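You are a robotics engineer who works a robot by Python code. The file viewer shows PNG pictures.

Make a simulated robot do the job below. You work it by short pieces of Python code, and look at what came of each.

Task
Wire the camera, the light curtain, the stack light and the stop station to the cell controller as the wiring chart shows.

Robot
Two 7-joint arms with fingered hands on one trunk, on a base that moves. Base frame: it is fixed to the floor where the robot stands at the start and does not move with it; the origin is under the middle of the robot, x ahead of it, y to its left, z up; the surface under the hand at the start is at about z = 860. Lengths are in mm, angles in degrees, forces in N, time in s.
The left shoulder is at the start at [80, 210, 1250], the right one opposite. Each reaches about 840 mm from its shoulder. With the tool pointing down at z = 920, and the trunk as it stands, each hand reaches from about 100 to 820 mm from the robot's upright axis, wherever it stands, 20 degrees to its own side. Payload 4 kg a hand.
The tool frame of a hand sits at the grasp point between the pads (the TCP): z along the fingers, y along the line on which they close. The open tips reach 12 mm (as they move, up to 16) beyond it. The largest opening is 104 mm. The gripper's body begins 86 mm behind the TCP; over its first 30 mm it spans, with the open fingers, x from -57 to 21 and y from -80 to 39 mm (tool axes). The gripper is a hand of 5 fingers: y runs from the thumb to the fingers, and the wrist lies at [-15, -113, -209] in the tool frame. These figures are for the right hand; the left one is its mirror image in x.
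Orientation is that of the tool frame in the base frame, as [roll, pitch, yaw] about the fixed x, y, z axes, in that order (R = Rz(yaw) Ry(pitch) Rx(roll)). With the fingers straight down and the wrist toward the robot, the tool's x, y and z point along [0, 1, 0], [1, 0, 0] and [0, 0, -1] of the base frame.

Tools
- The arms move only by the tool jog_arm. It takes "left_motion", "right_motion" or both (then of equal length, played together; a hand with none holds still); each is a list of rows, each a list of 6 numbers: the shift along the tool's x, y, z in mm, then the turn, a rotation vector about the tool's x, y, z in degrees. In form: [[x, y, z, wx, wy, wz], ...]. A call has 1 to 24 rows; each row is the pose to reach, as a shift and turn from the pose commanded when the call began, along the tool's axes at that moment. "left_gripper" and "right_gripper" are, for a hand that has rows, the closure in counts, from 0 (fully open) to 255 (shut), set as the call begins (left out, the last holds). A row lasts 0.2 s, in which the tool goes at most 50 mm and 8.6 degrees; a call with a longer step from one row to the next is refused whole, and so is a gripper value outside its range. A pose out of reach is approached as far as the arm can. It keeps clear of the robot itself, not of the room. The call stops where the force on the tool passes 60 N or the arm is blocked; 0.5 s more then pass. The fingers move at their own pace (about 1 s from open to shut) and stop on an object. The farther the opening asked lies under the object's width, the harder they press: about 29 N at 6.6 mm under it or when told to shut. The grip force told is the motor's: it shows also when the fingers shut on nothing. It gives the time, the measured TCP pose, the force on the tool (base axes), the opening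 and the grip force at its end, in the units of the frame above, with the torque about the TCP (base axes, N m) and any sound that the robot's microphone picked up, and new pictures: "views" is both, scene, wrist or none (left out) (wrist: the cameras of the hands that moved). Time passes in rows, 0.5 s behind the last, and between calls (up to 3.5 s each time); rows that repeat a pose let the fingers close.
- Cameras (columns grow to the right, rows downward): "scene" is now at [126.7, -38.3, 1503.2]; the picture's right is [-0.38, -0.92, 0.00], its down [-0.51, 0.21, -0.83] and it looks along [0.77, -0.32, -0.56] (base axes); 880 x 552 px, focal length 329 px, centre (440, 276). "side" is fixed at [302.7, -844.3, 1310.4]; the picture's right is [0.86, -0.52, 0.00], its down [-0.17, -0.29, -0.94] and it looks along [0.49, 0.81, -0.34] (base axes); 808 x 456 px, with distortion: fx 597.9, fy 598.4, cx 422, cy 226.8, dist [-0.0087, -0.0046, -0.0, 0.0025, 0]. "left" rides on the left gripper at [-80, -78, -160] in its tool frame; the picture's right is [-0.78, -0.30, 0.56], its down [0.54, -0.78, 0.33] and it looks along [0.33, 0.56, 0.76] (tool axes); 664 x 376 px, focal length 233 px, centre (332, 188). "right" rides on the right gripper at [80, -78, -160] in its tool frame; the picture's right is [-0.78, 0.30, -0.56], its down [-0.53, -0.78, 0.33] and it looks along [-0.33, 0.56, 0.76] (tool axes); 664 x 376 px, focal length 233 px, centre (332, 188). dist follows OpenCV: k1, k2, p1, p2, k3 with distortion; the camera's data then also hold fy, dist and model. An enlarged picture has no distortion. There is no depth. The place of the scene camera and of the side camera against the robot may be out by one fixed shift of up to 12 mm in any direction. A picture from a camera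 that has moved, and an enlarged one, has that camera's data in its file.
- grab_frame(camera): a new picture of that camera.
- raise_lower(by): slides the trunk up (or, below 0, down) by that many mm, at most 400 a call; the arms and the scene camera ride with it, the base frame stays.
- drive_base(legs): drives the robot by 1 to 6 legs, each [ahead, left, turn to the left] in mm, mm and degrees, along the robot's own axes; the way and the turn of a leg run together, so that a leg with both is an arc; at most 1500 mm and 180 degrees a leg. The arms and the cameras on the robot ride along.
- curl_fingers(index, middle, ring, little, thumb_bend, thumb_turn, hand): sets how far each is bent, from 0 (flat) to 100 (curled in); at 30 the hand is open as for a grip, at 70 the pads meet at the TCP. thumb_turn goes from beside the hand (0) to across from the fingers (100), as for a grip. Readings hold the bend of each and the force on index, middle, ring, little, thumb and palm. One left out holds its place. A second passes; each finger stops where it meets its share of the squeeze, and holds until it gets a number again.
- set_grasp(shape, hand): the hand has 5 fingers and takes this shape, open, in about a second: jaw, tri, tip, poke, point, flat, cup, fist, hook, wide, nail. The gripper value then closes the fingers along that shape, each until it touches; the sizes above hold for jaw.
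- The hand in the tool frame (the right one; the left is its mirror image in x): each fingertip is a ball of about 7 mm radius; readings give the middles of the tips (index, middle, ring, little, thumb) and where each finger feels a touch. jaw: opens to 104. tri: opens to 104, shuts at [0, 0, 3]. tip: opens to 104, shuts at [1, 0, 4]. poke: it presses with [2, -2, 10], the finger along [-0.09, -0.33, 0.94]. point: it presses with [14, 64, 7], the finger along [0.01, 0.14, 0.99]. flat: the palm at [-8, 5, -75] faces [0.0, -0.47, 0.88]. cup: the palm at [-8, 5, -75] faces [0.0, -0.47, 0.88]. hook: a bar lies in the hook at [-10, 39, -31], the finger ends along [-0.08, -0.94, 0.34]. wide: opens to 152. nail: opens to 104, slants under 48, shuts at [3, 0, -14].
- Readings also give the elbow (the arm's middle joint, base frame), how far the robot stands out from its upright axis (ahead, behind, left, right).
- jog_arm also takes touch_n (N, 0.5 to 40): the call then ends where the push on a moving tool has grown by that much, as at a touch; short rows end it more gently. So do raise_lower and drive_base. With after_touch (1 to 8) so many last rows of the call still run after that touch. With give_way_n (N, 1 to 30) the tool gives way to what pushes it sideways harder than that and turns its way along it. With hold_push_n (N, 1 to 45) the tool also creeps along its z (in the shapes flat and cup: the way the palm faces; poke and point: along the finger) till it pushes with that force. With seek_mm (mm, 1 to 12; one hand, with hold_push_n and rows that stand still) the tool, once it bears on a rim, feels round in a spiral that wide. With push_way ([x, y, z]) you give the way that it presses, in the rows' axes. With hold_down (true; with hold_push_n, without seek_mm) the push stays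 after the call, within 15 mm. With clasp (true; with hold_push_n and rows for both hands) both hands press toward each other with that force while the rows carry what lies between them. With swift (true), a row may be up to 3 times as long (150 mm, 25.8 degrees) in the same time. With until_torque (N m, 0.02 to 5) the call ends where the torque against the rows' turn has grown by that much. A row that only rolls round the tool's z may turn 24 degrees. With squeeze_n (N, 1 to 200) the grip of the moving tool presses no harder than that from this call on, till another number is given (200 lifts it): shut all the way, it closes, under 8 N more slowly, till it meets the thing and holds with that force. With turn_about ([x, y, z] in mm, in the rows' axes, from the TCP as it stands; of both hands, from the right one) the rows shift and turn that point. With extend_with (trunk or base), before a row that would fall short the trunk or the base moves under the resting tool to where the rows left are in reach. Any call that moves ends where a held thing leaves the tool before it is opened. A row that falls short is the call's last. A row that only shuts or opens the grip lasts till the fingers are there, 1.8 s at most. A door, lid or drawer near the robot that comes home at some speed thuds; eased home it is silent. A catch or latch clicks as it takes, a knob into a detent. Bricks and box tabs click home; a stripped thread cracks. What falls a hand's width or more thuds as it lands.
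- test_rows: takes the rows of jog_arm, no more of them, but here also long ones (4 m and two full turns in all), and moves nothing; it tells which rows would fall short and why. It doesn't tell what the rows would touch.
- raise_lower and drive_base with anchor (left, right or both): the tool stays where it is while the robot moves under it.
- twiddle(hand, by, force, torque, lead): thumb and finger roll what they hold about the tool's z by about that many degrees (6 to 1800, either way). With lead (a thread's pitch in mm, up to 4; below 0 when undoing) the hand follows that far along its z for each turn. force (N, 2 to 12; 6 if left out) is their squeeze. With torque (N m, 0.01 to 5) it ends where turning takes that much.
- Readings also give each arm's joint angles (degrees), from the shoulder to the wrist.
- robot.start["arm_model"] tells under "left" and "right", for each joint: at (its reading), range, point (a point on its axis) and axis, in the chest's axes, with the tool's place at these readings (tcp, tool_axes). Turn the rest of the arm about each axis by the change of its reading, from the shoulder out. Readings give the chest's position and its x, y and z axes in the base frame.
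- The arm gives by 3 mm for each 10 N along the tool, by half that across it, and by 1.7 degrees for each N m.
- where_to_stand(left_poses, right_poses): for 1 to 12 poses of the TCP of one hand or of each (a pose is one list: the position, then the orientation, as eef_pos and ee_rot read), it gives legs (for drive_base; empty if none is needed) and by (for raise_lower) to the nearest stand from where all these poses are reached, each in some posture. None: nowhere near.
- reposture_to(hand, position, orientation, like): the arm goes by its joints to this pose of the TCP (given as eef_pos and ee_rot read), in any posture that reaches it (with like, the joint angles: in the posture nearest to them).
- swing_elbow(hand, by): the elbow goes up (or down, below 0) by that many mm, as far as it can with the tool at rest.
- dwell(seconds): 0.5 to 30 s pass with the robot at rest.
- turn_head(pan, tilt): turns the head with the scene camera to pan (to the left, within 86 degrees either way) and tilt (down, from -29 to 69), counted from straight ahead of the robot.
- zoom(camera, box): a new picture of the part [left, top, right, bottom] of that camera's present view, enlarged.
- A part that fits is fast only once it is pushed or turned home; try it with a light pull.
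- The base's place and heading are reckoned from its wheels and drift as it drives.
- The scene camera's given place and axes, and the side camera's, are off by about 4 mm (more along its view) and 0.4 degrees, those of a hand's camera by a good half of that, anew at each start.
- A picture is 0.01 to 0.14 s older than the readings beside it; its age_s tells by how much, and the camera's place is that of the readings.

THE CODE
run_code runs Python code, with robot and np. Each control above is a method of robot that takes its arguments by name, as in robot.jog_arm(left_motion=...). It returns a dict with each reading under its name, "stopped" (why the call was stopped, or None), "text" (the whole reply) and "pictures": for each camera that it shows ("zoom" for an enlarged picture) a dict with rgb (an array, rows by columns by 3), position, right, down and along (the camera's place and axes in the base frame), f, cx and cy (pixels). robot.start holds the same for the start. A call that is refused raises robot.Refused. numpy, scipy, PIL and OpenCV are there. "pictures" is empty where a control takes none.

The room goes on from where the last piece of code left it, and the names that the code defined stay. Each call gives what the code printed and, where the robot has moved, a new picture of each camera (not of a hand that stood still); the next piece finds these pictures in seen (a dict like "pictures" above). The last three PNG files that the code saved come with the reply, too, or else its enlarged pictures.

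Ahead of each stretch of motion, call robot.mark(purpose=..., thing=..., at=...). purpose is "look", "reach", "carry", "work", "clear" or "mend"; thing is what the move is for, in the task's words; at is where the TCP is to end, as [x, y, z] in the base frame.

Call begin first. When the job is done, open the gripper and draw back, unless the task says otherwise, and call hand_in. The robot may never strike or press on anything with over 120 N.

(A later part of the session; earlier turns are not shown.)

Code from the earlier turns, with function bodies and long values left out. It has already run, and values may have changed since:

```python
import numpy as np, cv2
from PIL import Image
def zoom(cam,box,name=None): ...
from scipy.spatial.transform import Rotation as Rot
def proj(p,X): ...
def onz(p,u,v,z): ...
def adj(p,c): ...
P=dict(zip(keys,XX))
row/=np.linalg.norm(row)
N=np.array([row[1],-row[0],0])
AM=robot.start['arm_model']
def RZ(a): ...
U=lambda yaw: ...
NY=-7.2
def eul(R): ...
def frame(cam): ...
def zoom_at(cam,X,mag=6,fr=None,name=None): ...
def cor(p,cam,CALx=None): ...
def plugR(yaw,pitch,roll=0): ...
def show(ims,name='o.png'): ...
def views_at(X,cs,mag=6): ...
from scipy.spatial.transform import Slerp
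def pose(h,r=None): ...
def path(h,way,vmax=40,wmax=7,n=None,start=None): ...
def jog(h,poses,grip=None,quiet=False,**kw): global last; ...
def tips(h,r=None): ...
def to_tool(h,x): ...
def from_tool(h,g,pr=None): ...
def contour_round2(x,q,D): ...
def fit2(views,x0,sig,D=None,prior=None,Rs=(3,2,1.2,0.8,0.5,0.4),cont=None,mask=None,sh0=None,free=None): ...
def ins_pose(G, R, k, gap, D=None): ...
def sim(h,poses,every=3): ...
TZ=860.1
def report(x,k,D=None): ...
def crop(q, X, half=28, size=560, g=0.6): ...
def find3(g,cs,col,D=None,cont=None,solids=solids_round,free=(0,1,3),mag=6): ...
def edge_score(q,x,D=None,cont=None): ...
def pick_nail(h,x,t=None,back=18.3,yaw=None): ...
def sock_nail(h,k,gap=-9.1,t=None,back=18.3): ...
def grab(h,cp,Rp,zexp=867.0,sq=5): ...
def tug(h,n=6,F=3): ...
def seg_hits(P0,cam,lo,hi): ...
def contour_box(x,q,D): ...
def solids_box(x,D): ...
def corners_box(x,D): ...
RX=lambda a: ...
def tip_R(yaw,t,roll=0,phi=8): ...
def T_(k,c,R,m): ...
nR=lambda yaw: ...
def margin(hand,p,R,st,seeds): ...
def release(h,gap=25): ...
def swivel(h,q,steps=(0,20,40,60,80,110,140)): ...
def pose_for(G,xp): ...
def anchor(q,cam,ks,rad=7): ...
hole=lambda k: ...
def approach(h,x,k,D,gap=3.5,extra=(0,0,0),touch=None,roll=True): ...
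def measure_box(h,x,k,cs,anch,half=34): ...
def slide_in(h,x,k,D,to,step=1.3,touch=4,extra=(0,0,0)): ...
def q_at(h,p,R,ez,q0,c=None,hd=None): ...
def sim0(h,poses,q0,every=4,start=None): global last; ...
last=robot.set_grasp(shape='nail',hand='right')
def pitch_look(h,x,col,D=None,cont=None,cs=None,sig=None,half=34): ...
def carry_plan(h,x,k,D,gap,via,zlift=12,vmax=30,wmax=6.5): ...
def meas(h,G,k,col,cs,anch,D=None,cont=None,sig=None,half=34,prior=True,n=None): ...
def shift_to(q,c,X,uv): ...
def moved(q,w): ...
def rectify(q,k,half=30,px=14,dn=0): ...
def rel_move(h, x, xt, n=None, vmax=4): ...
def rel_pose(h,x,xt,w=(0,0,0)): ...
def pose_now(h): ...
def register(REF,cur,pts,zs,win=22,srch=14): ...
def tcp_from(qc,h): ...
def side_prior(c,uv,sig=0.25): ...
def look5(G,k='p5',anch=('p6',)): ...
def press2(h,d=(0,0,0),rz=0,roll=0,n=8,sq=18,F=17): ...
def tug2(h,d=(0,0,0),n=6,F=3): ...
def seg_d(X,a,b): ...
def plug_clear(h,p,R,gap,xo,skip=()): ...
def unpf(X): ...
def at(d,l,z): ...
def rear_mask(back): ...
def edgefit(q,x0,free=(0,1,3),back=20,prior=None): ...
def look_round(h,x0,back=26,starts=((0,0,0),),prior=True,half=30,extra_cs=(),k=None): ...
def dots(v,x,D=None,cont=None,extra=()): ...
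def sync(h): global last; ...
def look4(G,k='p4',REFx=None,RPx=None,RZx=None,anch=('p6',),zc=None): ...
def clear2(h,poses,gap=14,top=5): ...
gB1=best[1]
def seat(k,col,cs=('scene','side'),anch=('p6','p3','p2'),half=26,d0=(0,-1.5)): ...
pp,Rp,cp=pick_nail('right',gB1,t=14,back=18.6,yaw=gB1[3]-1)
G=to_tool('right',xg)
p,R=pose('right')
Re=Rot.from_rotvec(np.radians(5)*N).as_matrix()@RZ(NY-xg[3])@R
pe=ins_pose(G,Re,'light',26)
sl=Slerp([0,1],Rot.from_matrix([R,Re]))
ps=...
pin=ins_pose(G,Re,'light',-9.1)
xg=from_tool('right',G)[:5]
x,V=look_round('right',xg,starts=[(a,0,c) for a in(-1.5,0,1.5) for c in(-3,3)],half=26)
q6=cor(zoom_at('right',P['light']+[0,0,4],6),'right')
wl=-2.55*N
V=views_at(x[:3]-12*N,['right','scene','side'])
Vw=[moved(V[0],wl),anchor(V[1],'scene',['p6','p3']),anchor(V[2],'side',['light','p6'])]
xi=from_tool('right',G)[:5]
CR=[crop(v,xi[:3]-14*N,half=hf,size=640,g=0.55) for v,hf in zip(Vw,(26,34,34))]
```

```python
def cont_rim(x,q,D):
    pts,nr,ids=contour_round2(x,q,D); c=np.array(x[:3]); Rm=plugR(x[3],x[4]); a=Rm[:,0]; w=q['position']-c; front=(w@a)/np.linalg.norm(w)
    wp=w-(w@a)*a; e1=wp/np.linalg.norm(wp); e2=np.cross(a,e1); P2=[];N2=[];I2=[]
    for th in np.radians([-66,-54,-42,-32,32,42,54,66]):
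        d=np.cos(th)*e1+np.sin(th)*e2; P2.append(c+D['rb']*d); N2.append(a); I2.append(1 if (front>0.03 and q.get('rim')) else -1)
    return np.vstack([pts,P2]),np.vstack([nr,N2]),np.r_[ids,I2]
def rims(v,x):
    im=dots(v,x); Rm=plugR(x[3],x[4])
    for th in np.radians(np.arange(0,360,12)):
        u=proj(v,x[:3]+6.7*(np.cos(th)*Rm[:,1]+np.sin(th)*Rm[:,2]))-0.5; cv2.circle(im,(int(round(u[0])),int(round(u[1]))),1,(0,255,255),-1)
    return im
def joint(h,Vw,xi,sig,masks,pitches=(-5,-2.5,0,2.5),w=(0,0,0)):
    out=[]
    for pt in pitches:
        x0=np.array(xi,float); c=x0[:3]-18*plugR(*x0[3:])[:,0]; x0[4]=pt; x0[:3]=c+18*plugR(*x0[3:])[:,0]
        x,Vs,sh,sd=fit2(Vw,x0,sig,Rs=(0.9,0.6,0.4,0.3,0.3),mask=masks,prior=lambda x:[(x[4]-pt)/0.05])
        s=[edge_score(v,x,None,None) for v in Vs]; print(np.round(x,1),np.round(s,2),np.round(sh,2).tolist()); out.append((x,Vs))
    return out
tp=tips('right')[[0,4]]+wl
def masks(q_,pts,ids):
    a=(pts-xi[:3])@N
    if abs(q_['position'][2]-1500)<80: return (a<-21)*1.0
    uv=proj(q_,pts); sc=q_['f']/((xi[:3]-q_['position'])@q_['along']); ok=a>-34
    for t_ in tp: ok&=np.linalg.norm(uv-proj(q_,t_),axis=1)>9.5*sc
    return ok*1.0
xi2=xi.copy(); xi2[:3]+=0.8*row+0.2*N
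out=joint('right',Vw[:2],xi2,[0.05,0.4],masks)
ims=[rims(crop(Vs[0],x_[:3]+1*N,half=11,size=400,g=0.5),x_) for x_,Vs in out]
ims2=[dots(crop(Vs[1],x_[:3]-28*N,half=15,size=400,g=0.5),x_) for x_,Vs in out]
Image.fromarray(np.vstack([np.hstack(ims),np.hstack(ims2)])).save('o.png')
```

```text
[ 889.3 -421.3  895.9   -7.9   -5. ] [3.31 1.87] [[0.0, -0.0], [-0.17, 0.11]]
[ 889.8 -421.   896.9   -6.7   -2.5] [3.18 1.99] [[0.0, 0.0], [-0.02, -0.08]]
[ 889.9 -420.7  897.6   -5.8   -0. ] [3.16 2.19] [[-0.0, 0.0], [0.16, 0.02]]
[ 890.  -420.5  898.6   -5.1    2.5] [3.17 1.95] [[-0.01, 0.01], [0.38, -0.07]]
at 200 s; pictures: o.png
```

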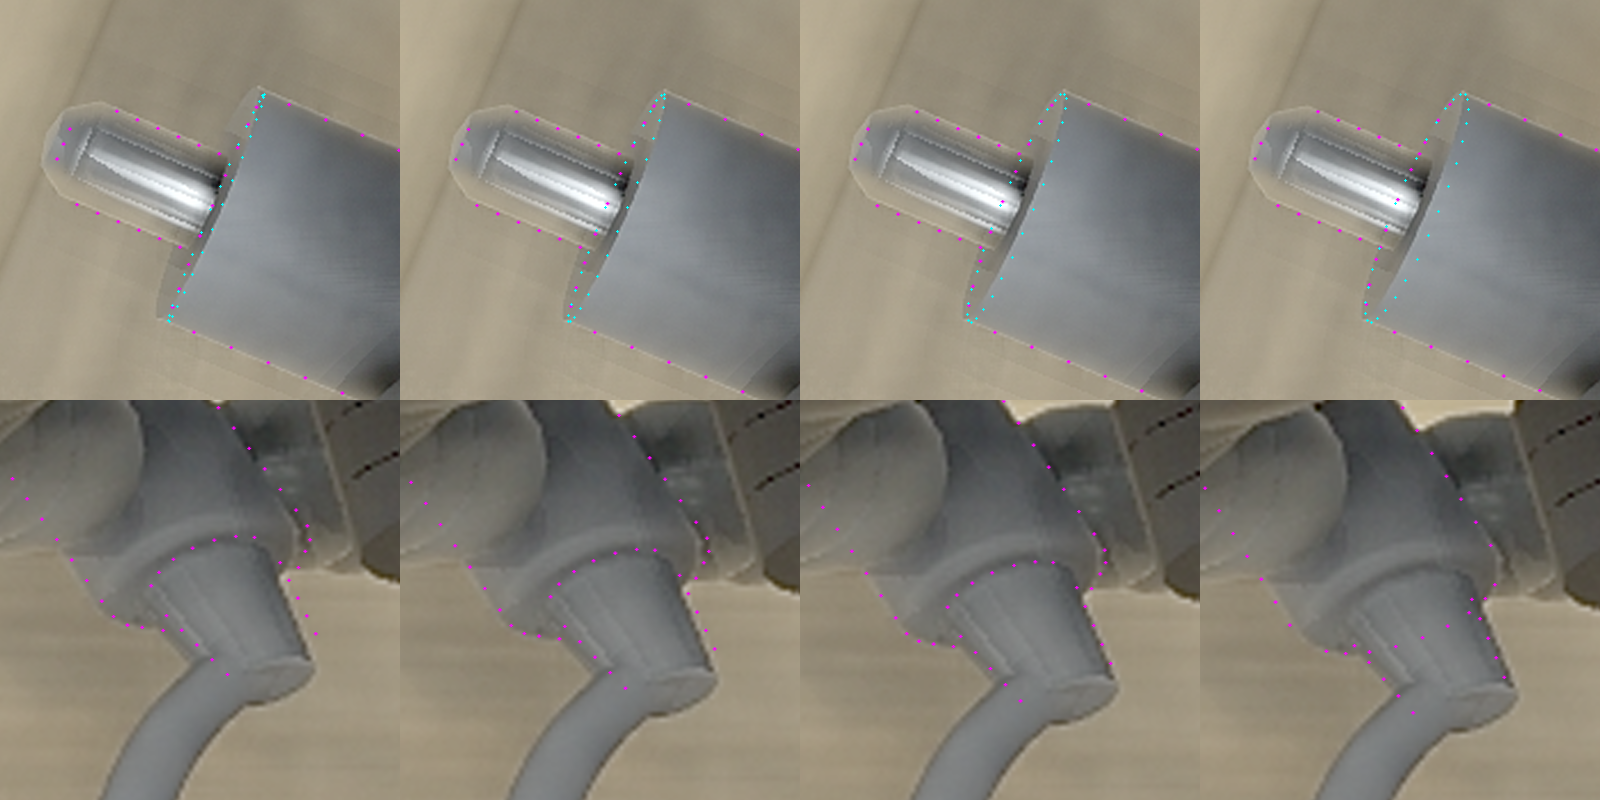

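```python
xw=np.r_[890.15,-420.75,897.8,-6.0,-0.5]; report(xw,'light')
REF3=moved(cor(zoom('right',[100,60,400,230+100]) if False else zoom_at('right',P['light']+[0,0,10]+8*N+22*row,1.9),'right'),wl); Image.fromarray(REF3['rgb']).save('ref.png')
p,R=pose('right'); G=(R.T@(xw[:3]-wl-p),R.T@plugR(xw[3],xw[4]))
xt=np.r_[P['light']-(9.1+3.0)*N,NY,0]
pe,Re=rel_pose('right',xw,xt,wl); print(np.round(pe-p,1),np.round(eul(Re),1))
ps=path('right',[(pe-9*N,Re),(pe,Re)],vmax=6,wmax=2); clear2('right',[(a+wl,b) for a,b in ps+[(pe+13*N,Re)]],top=3)
jog('right',ps,touch_n=3); sync('right')
```

```text
tip vs light depth -28.8 left 2.1 up -2.5 | yaw 1.4 pitch -0.5 
[25.5 -4.7  2.3] [-175.3  -14.5  -11.3]
clear2: [(18.4, 7, 'tower', 'camera'), (19.4, 0, 'head', 'camera'), (22.4, 7, 'lens', 'wrist')]
right t 201.9 stop None pos [900.8, -425.1, 886.2] rot [-174.8, -14.4, -11.4] F [-1.0, 0.7, 0.1] T [0.0, 0.0, 0.06] gap 6.8 grip 9.9
   q [56.7, 86.2, -103.5, 64.4, 56.6, -73.4, 116.2] elbow [558.7, -343.9, 1169.8] tips [2.1, 9.4, -13.2] [1.5, -12.6, -15.5] ff [9.3, 0.0, 0.1, 0.0, 9.4, 0.0] chest [390.8, 150.6, 1182.5]
   > right_touch: [[2.5, 4.5, -12.9], -, -, -, [1.6, -8.0, -14.2]]
   > right joints allow a turn about the tool's z of: [60.0, -70.0]
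at 202 s; pictures: scene, right, side, ref.png
```

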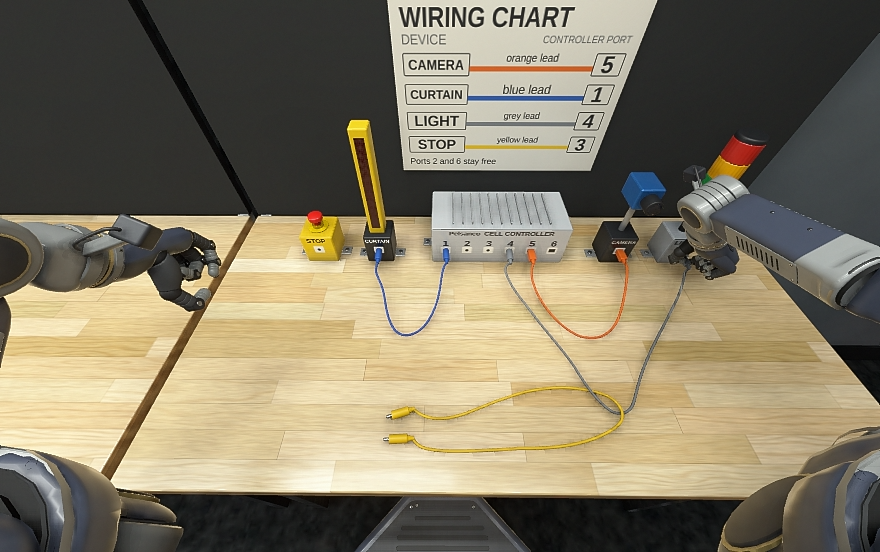

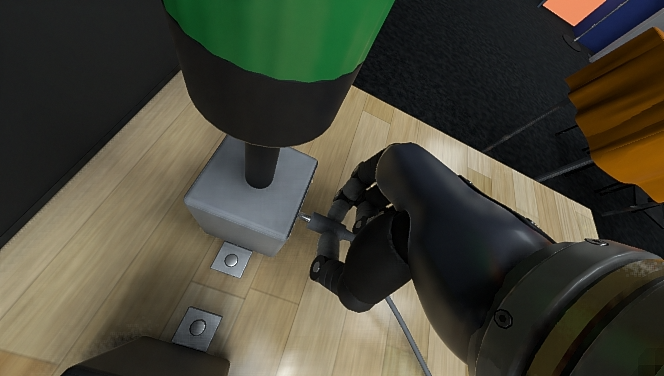

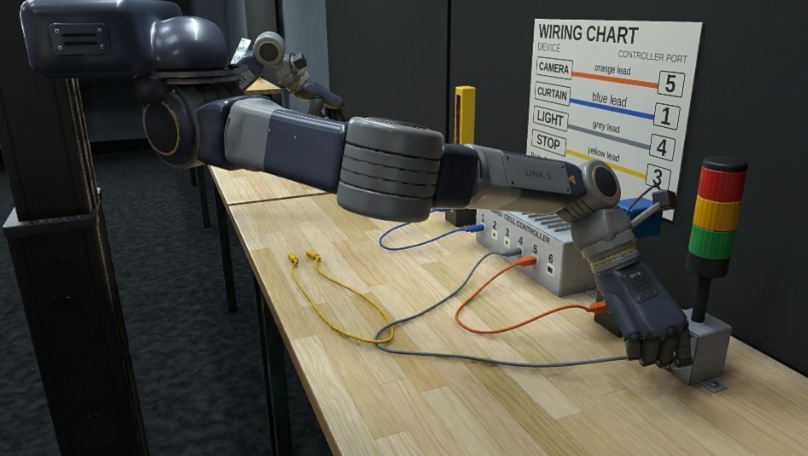

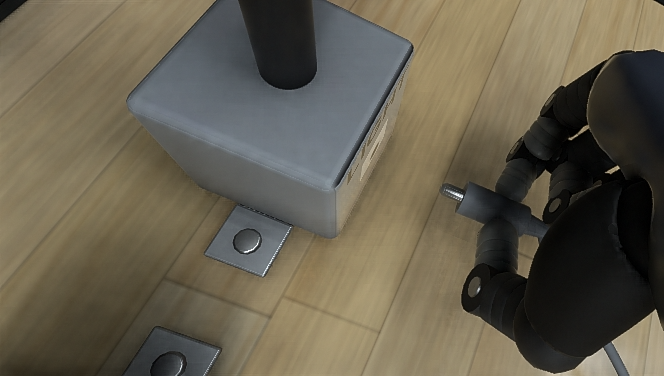

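```python
RP3=[(247,241),(272,317),(382,332),(163,279),(332,186),(410,46),(131,103)]; RZ3=[TZ+4,TZ,TZ,TZ,TZ+75,TZ+75,TZ+75]
def lookL(G):
    cur=cor(zoom_at('right',P['light']+[0,0,10]+18*N+22*row,1.9),'right'); cc=register(REF3,cur,RP3,RZ3,srch=14,win=14)
    p,R=pose('right'); xg=from_tool('right',G,(p+cc[:3],R))[:5]; print('by grip',end=' '); report(xg,'light')
    V=views_at(xg[:3]-10*N,['right','scene']); Va=[adj(V[0],cc),anchor(V[1],'scene',['p6','p3'])]
    show([dots(crop(Va[0],xg[:3]-8*N,half=26,size=700,g=0.55),xg,extra=[P['light']]),dots(crop(Va[1],xg[:3]-22*N,half=22,size=700,g=0.55),xg)],'b.png')
    return xg,cc,Va
xg,cc,Va=lookL(G)
```

```text
reg [-2.69  0.5  -0.75 -0.04 -0.14 -0.06] res [-0.4 -0.2  0.1 -0.2  0.   0.  -0.   0.3  0.   0.   0.2  0.2  0.   0. ] ncc [0.91 0.98 0.44 0.89 0.69 0.91 0.77]
by grip tip vs light depth -2.7 left 0.5 up -0.5 | yaw 0.0 pitch -0.2 
anchor scene ['p6', 'p3'] [ 0.1  -0.17 -0.15  0.01  0.   -0.03] [-0.   0.   0.1 -0. ]
at 202 s; pictures: b.png
```

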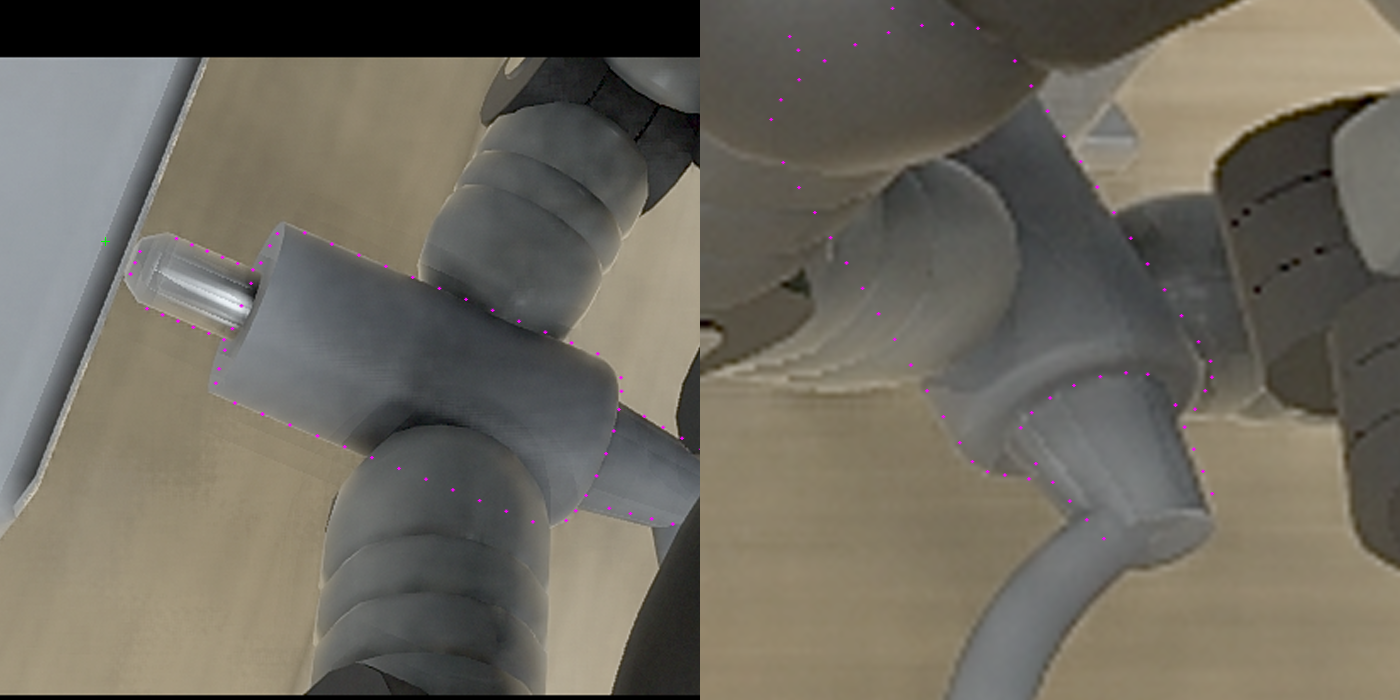

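```python
p,R=pose('right')
robot.mark(purpose='work',thing='grey plug into the stack light',at=[float(v) for v in p+11.8*N])
ps=[(p+d*N+min(1,d/1.5)*(-0.5*row+np.r_[0,0,0.5]),R) for d in np.arange(1.2,10.9,1.2)]
jog('right',ps,touch_n=4); sync('right')
xg,cc,Va=lookL(G)
```

```text
right t 204.1 stop stopped in row 8 (right hand): the force on the tool changed by as much as was asked; the commanded pose now lies on the row's line, as far along as the tool got pos [906.6, -426.5, 886.2] rot [-174.8, -14.5, -11.4] F [-2.2, 0.5, -0.6] T [-0.02, -0.04, 0.0] gap 6.7 grip 10.0
   q [55.6, 86.9, -104.3, 62.8, 57.9, -72.7, 115.9] elbow [564.5, -340.0, 1171.0] tips [2.1, 9.4, -13.2] [1.5, -12.6, -15.5] ff [9.4, 0.1, 0.0, 0.0, 9.4, 0.1] chest [390.3, 151.1, 1182.1]
   > right_touch: [[3.8, 5.4, -13.0], -, -, -, [1.9, -8.3, -13.8]]
   > right joints allow a turn about the tool's z of: [60.0, -70.0]
   > stopped in row 8 (right hand): the force on the tool changed by as much as was asked; the commanded pose now lies on the row's line, as far along as the tool got
reg [-2.81  1.57 -0.16 -0.03 -0.22 -0.14] res [-0.3 -0.1  0.1 -0.3  0.  -0.  -0.1  0.2  0.   0.   0.2  0.2  0.   0. ] ncc [0.88 0.92 0.36 0.9  0.7  0.9  0.74]
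by grip tip vs light depth 2.4 left -0.5 up 0.3 | yaw -0.0 pitch -0.2 
anchor scene ['p6', 'p3'] [ 0.14 -0.2  -0.21  0.01  0.01 -0.03] [-0.   0.   0.1 -0. ]
at 204 s; pictures: scene, right, side, b.png
```

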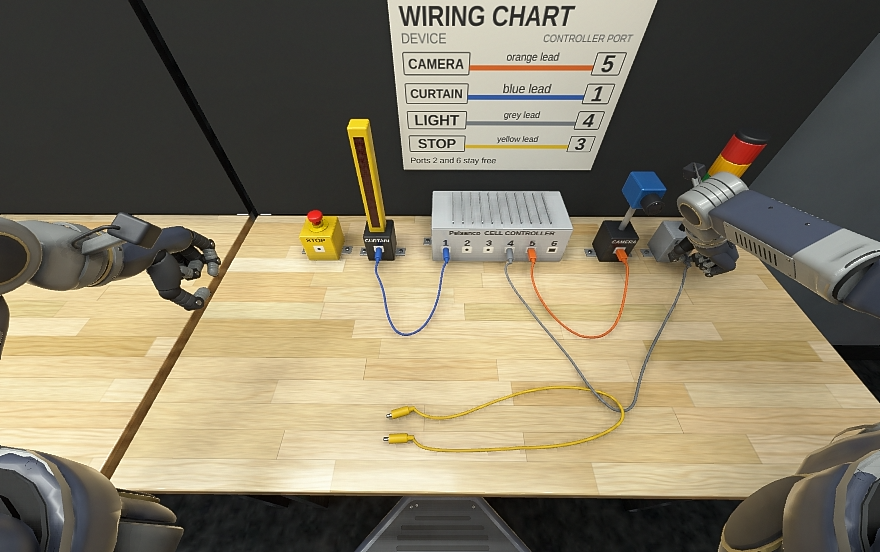

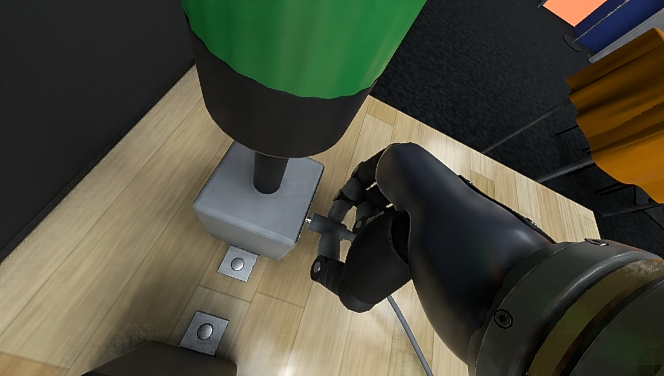

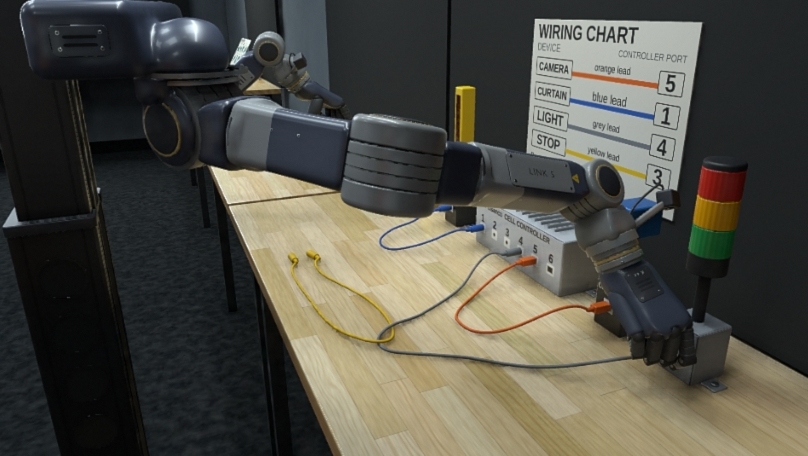

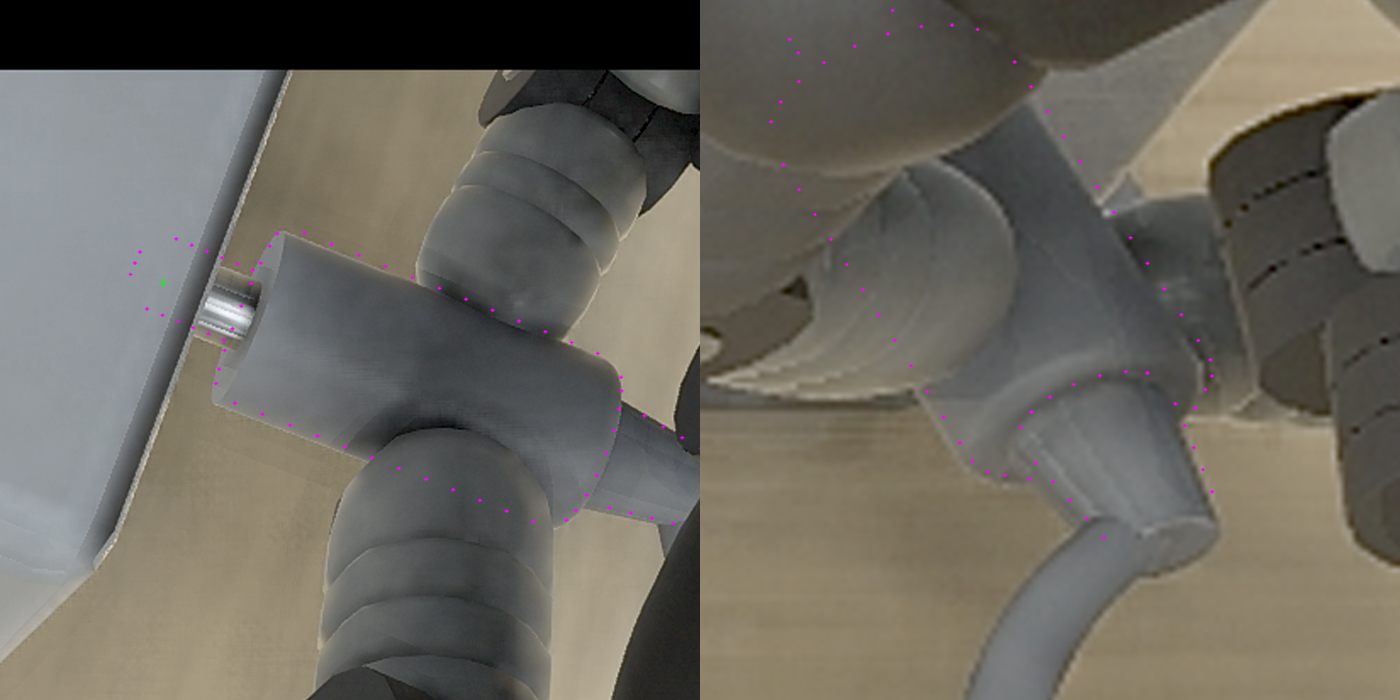

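```python
r=press2('right',d=1.4*row+np.r_[0,0,0.2],rz=3,n=9,sq=16,F=16); sync('right')
xg,cc,Va=lookL(G)
```

```text
right t 206.1 stop None pos [914.4, -427.4, 886.7] rot [-174.4, -13.8, -14.5] F [-11.3, 2.0, 0.4] T [-0.04, -0.16, -0.02] gap 6.1 grip 15.9
   q [52.3, 86.2, -103.2, 57.6, 58.9, -74.5, 115.9] elbow [579.3, -337.3, 1165.3] tips [4.2, 8.4, -13.6] [-0.1, -12.9, -16.4] ff [15.5, 0.0, 0.0, 0.0, 16.4, 0.0] chest [389.6, 150.8, 1180.4]
   > left_mean force: [0.14, -0.02, 0.03]
   > right_mean force: [-11.99, 1.22, 0.29]
   > right_touch: [[2.3, 5.4, -13.0], -, -, -, [1.2, -8.3, -13.4]]
   > right joints allow a turn about the tool's z of: [50.0, -70.0]
   > heard: snap
advance [8.7 0.7 0. ]
reg [-3.24  0.59 -0.19  0.02  0.08 -0.03] res [-0.1 -0.1 -0.   0.1  0.  -0.   0.1 -0.   0.   0.   0.  -0.   0.   0. ] ncc [0.83 0.92 0.6  0.91 0.76 0.23 0.51]
by grip tip vs light depth 12.3 left -2.4 up -0.3 | yaw -3.0 pitch -0.6 
anchor scene ['p6', 'p3'] [ 0.13 -0.19 -0.2   0.01  0.01 -0.03] [-0.   0.   0.1 -0. ]
at 206 s; pictures: scene, right, side, b.png
```

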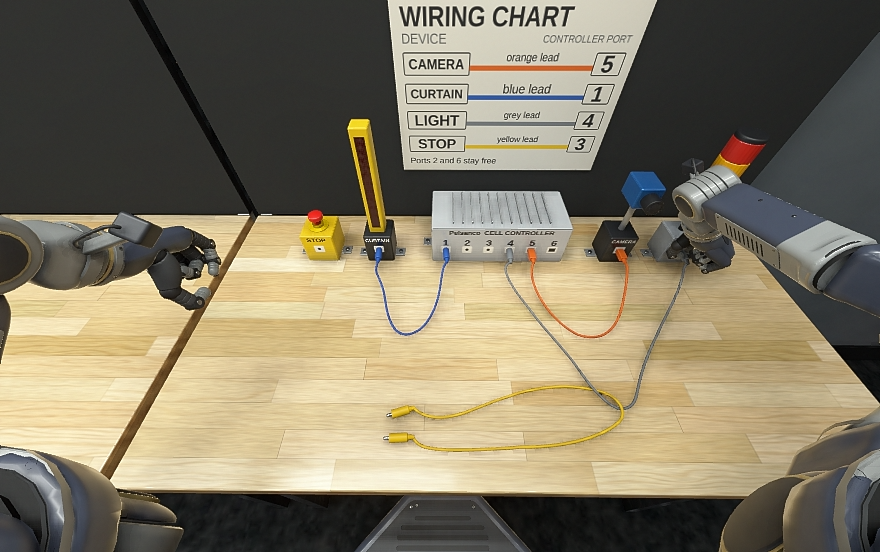

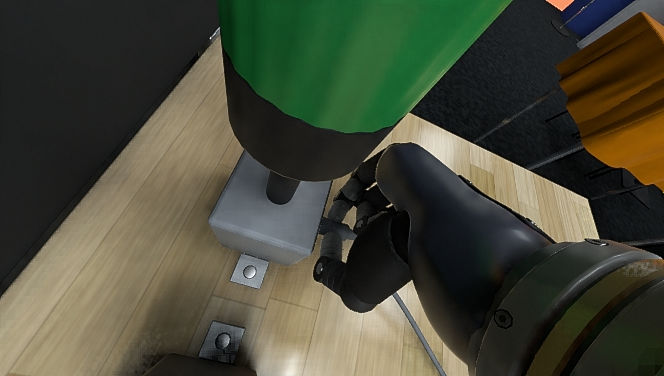

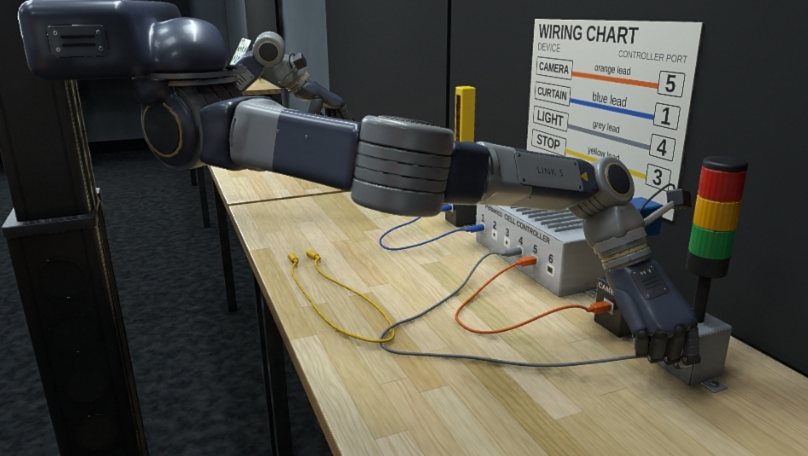

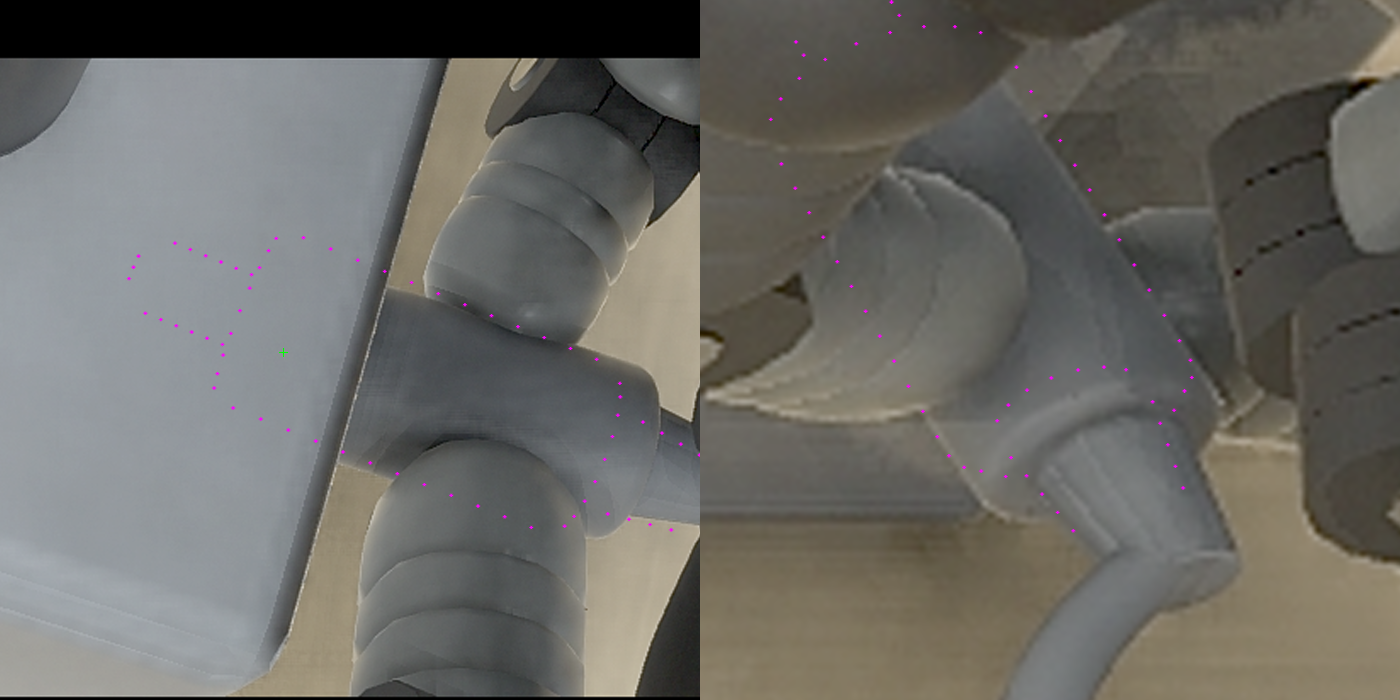

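```python
robot.mark(purpose='work',thing='grey plug in the stack light (light pull)',at=[float(v) for v in pose('right')[0]-2*N])
r=tug2('right',-0.6*row); sync('right')
xg,cc,Va=lookL(G)
fr=cor(frame('scene'),'scene'); Y=[]; ims=[]
for (u0,v0),(u1,v1) in(((392,415),(408,411)),((389,439),(406,438))):
    a=onz(fr,u0,v0,866.8); b=onz(fr,u1,v1,866.8)
    xs,V=find3(np.r_[a,np.degrees(np.arctan2(*(a-b)[1::-1])),0],['scene'],'yellow'); Y.append(xs[0]); ims.append(np.array(Image.open('o.png')))
yA,yB=Y; ims.append(dots(dots_v:=crop(V[0],(yA[:3]+yB[:3])/2-[0,30,0],half=70,size=480,g=0.9),yA)); show(ims)
```

```text
right t 207.5 stop None pos [912.3, -424.0, 885.6] rot [-174.1, -14.0, -14.0] F [3.8, 0.4, -0.8] T [0.0, 0.05, 0.05] gap 5.4 grip 16.2
   q [53.9, 86.4, -103.0, 60.3, 58.4, -74.7, 116.5] elbow [573.1, -339.6, 1168.2] tips [4.2, 8.4, -13.6] [2.9, -12.7, -14.9] ff [15.0, 0.0, 0.0, 0.0, 15.7, 0.1] chest [392.7, 150.8, 1181.5]
   > left_mean force: [0.06, 0.24, -0.17]
   > right_mean force: [5.16, -1.05, -0.13]
   > right_touch: [[3.2, 4.9, -12.6], -, -, -, [2.5, -7.4, -13.8]]
   > right joints allow a turn about the tool's z of: [50.0, -70.0]
moved [-3.9  3.1 -0.7]
reg [-3.32  0.29 -0.67  0.01  0.09  0.02] res [-0.1 -0.1 -0.   0.   0.  -0.   0.1  0.1  0.   0.   0.  -0.   0.   0. ] ncc [0.84 0.93 0.6  0.89 0.66 0.42 0.45]
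by grip tip vs light depth 8.9 left 0.0 up 0.2 | yaw -2.6 pitch -0.5 
anchor scene ['p6', 'p3'] [ 0.09 -0.14 -0.13  0.01  0.   -0.03] [-0.   0.   0.1 -0. ]
scene [670.7 202.  866.8  99.3   0. ] 5.2
scene [635.9 206.9 866.8  85.8   0. ] 5.6
at 208 s; pictures: scene, right, side, b.png, o.png
```

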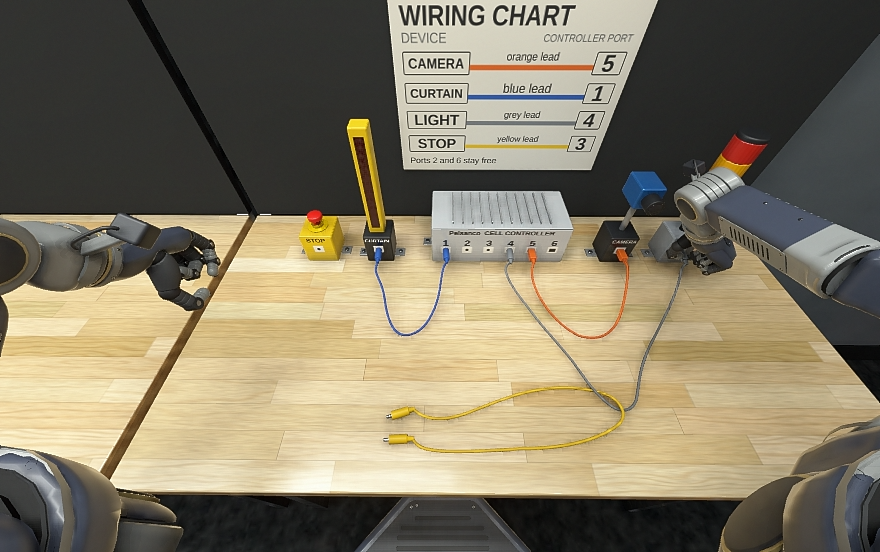

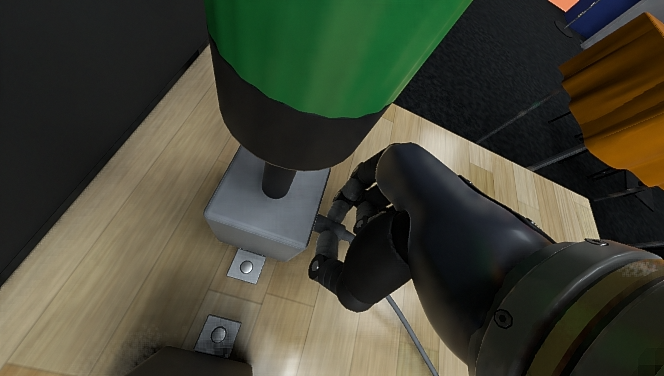

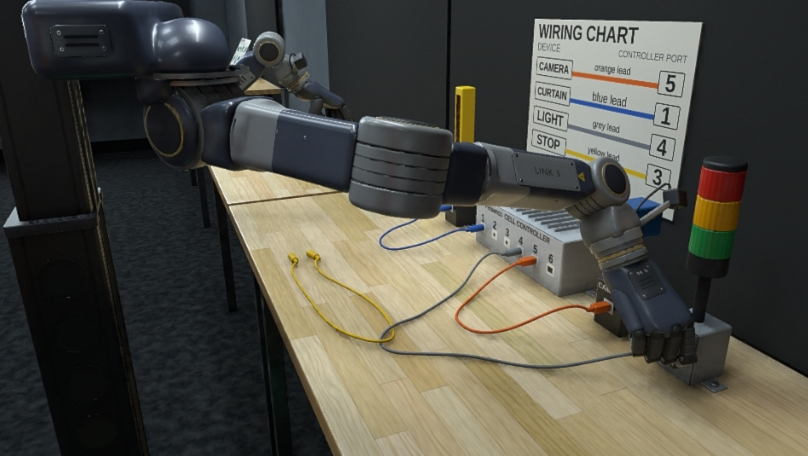

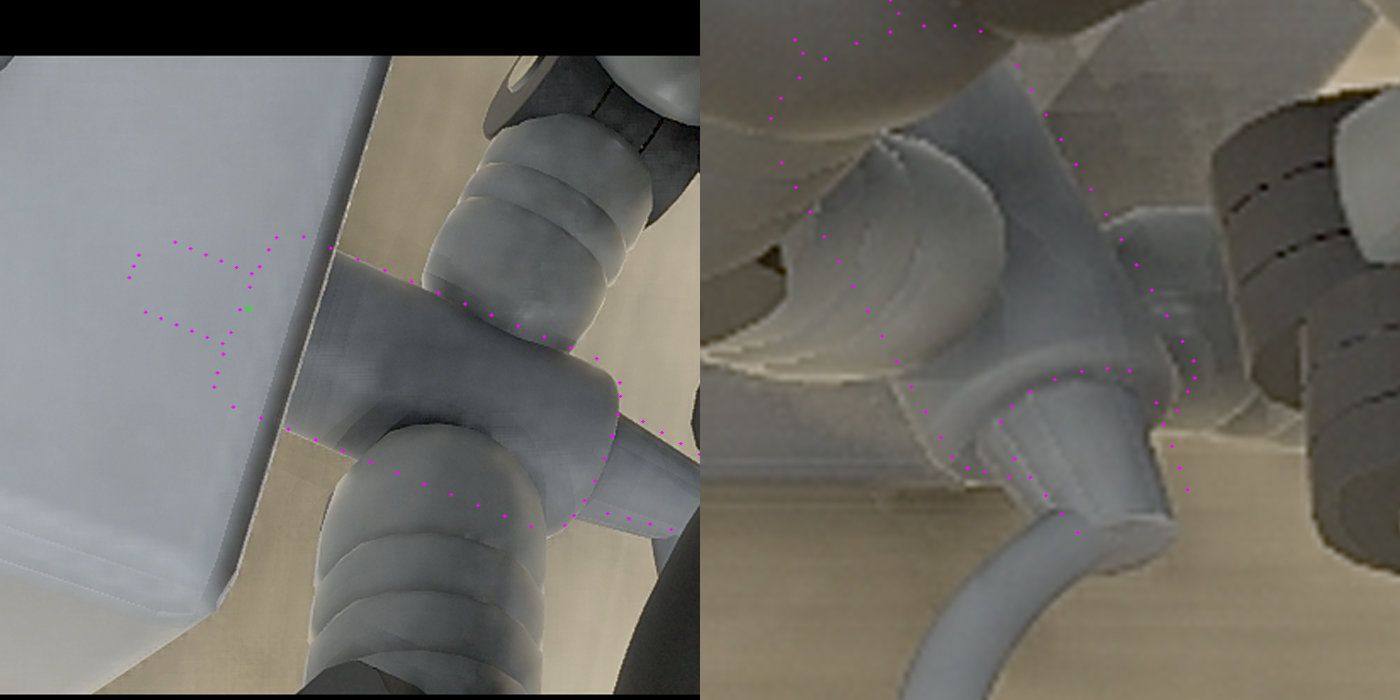

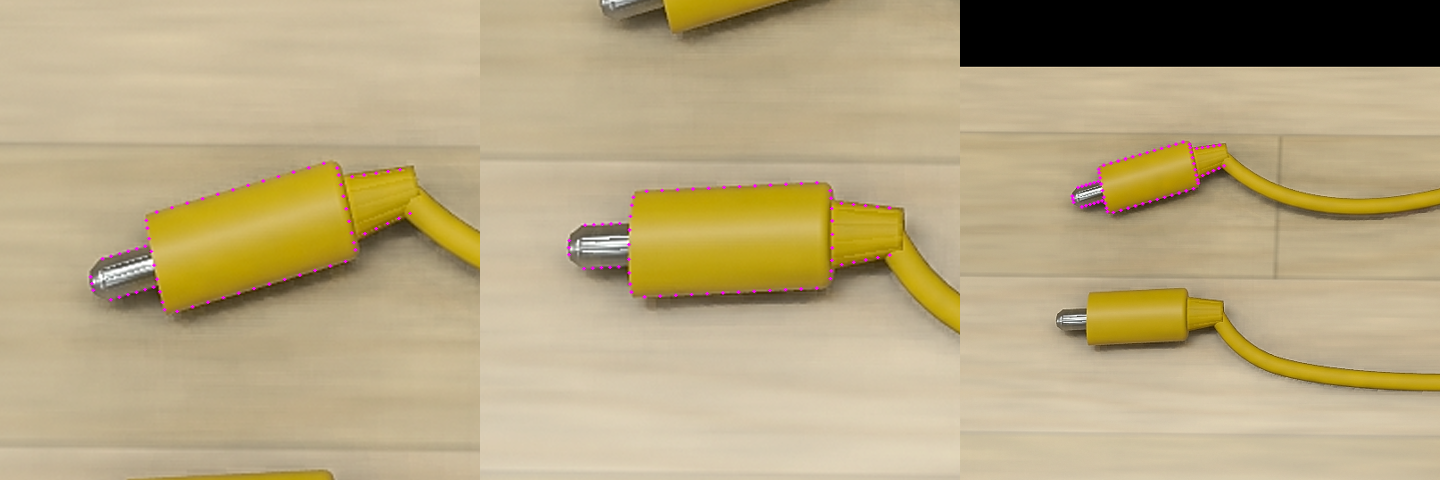

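```python
def best_q(h,p,R,st,q0,ezs=(1020,1080,1140,1200,1260,1320)):
    c=np.array([st[0],st[1],st[3]]); rg=np.array(AM[h]['range']); out=None
    for ez in ezs:
        q,e,el=q_at(h,p,R,ez,q0,c,st[2])
        if e>2: continue
        m=min(np.min(q-rg[:,0]),np.min(rg[:,1]-q)); m=min(m,q[3]-20)
        if out is None or m>out[0]: out=(round(m),ez,np.round(q).astype(int).tolist())
    return out
qR=[18,67,-79,70,31,-100,136]; qRp=[44,72,-118,124,23,-61,86]
print(AM['left']['range'],last['left_joint angles'])
T={'yB':pick_nail('right',yB)[:2],'yA':pick_nail('right',yA)[:2],'stop':sock_nail('right','stop'),'stop-':sock_nail('right','stop',gap=35),'p3':sock_nail('right','p3'),'p3-':sock_nail('right','p3',gap=35)}
for st in [(389,152,-6.8,1190),(389,152,15,1190),(389,152,30,1190),(389,152,45,1190),(400,250,30,1190),(390,330,20,1190),(330,400,28,1190),(420,420,-7,1190)]:
    print(st,{k:(lambda o:o and o[:2])(best_q('right',*v,st,qRp if k[0]=='y' else qR,ezs=(1060,1140,1220))) for k,v in T.items()})
print({k:v for k,v in last.items() if 'stand' in k or 'robot' in k})
```

```text
[[-107.0, 107.0], [-66.0, 124.0], [-147.0, 147.0], [2.0, 147.0], [-164.0, 164.0], [-115.0, 115.0], [-172.0, 172.0]] [87.0, 63.2, -56.9, 119.9, 69.9, -92.6, 27.7]
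(389, 152, -6.8, 1190) {'yB': (19, 1140), 'yA': (26, 1060), 'stop': None, 'stop-': None, 'p3': (22, 1220), 'p3-': (14, 1220)}
(389, 152, 15, 1190) {'yB': (3, 1140), 'yA': (14, 1140), 'stop': None, 'stop-': None, 'p3': (10, 1220), 'p3-': (2, 1140)}
(389, 152, 30, 1190) {'yB': (-7, 1060), 'yA': (8, 1060), 'stop': None, 'stop-': (-27, 1140), 'p3': (6, 1220), 'p3-': (2, 1140)}
(389, 152, 45, 1190) {'yB': (-28, 1060), 'yA': (-10, 1060), 'stop': (3, 1140), 'stop-': (1, 1220), 'p3': (6, 1220), 'p3-': (2, 1140)}
(400, 250, 30, 1190) {'yB': (-38, 1060), 'yA': (-86, 1140), 'stop': (10, 1220), 'stop-': (0, 1140), 'p3': (15, 1220), 'p3-': (9, 1220)}
(390, 330, 20, 1190) {'yB': (-42, 1140), 'yA': (-21, 1220), 'stop': (15, 1220), 'stop-': (5, 1220), 'p3': (26, 1220), 'p3-': (21, 1220)}
(330, 400, 28, 1190) {'yB': (-52, 1220), 'yA': (-37, 1220), 'stop': (20, 1220), 'stop-': (11, 1220), 'p3': (28, 1220), 'p3-': (21, 1220)}
(420, 420, -7, 1190) {'yB': (-11, 1140), 'yA': (5, 1220), 'stop': (5, 1140), 'stop-': (17, 1220), 'p3': (28, 1220), 'p3-': (30, 1220)}
{'robot x, y, heading': [389.2, 151.9, -6.8], 'stands out': [599.0, 270.0, 543.0, 566.0]}
at 208 s; pictures: none, as the robot has not moved
```

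```python
def best_multi(h,p,R,st,seeds,ezs):
    o=[best_q(h,p,R,st,q0,ezs) for q0 in seeds]; o=[v for v in o if v]; return max(o,key=lambda v:v[0]) if o else None
qL=[[18,67,-79,70,31,-100,136],[60,80,-100,110,50,-100,140],[87,63,-57,120,70,-92,28]]
for zc in (1190,1300):
    st=(389,152,-6.8,zc)
    print(zc,'left yA',best_multi('left',*pick_nail('left',yA)[:2],st,qL,(zc-80,zc,zc+80,zc+140)),'stop',best_multi('left',*sock_nail('left','stop'),st,qL,(zc-120,zc-40,zc+40)))
def el(p,R): return [float(v) for v in np.r_[p,eul(R)]]
print(robot.where_to_stand(right_poses=[el(*T['stop']),el(*T['stop-'])])['text'])
print(robot.where_to_stand(right_poses=[el(*T[k]) for k in T])['text'])
for st in [(340,400,-7,1190),(340,400,-7,1270),(340,450,-7,1190),(340,400,10,1190),(340,400,10,1270),(340,340,15,1190),(340,340,15,1270),(350,300,25,1230),(389,250,20,1230)]:
    print(st,{k:(lambda o:o and o[:2])(best_multi('right',*v,st,[qRp,[80,80,-110,125,50,-60,60]] if k[0]=='y' else [qR],(st[3]-110,st[3]-40,st[3]+30))) for k,v in T.items()})
```

```text
1190 left yA (30, 1190, [16, 88, -117, 92, 126, -75, -98]) stop (25, 1230, [22, 95, -122, 67, 75, -83, 142])
1300 left yA (25, 1220, [13, 72, -122, 79, 116, -71, -105]) stop (27, 1180, [24, 66, -97, 56, 38, -88, 135])
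legs: [[75.0, 150.0, 0.0], [0.0, 0.0, 30.0]]
by: 0.0
legs: [[0.0, 150.0, 0.0], [0.0, 0.0, 60.0]]
by: 0.0
(340, 400, -7, 1190) {'yB': (11, 1150), 'yA': (21, 1150), 'stop': None, 'stop-': None, 'p3': (20, 1080), 'p3-': (25, 1150)}
(340, 400, -7, 1270) {'yB': (2, 1160), 'yA': (14, 1160), 'stop': None, 'stop-': None, 'p3': (9, 1230), 'p3-': (29, 1160)}
(340, 450, -7, 1190) {'yB': (12, 1150), 'yA': (19, 1150), 'stop': None, 'stop-': (-16, 1150), 'p3': (15, 1150), 'p3-': (30, 1150)}
(340, 400, 10, 1190) {'yB': (-7, 1220), 'yA': (4, 1220), 'stop': (-5, 1080), 'stop-': (11, 1220), 'p3': (26, 1220), 'p3-': (30, 1220)}
(340, 400, 10, 1270) {'yB': (-15, 1230), 'yA': (-1, 1230), 'stop': None, 'stop-': (6, 1230), 'p3': (31, 1160), 'p3-': (30, 1230)}
(340, 340, 15, 1190) {'yB': (-13, 1150), 'yA': (-1, 1220), 'stop': (-22, 1150), 'stop-': (9, 1150), 'p3': (28, 1220), 'p3-': (28, 1220)}
(340, 340, 15, 1270) {'yB': (-18, 1160), 'yA': (-9, 1160), 'stop': None, 'stop-': (-3, 1230), 'p3': (30, 1230), 'p3-': (27, 1230)}
(350, 300, 25, 1230) {'yB': None, 'yA': (-14, 1190), 'stop': (0, 1120), 'stop-': (12, 1190), 'p3': (24, 1190), 'p3-': (21, 1190)}
(389, 250, 20, 1230) {'yB': (-10, 1120), 'yA': (-16, 1120), 'stop': None, 'stop-': (6, 1190), 'p3': (18, 1190), 'p3-': (13, 1190)}
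at 208 s; pictures: scene, side
```

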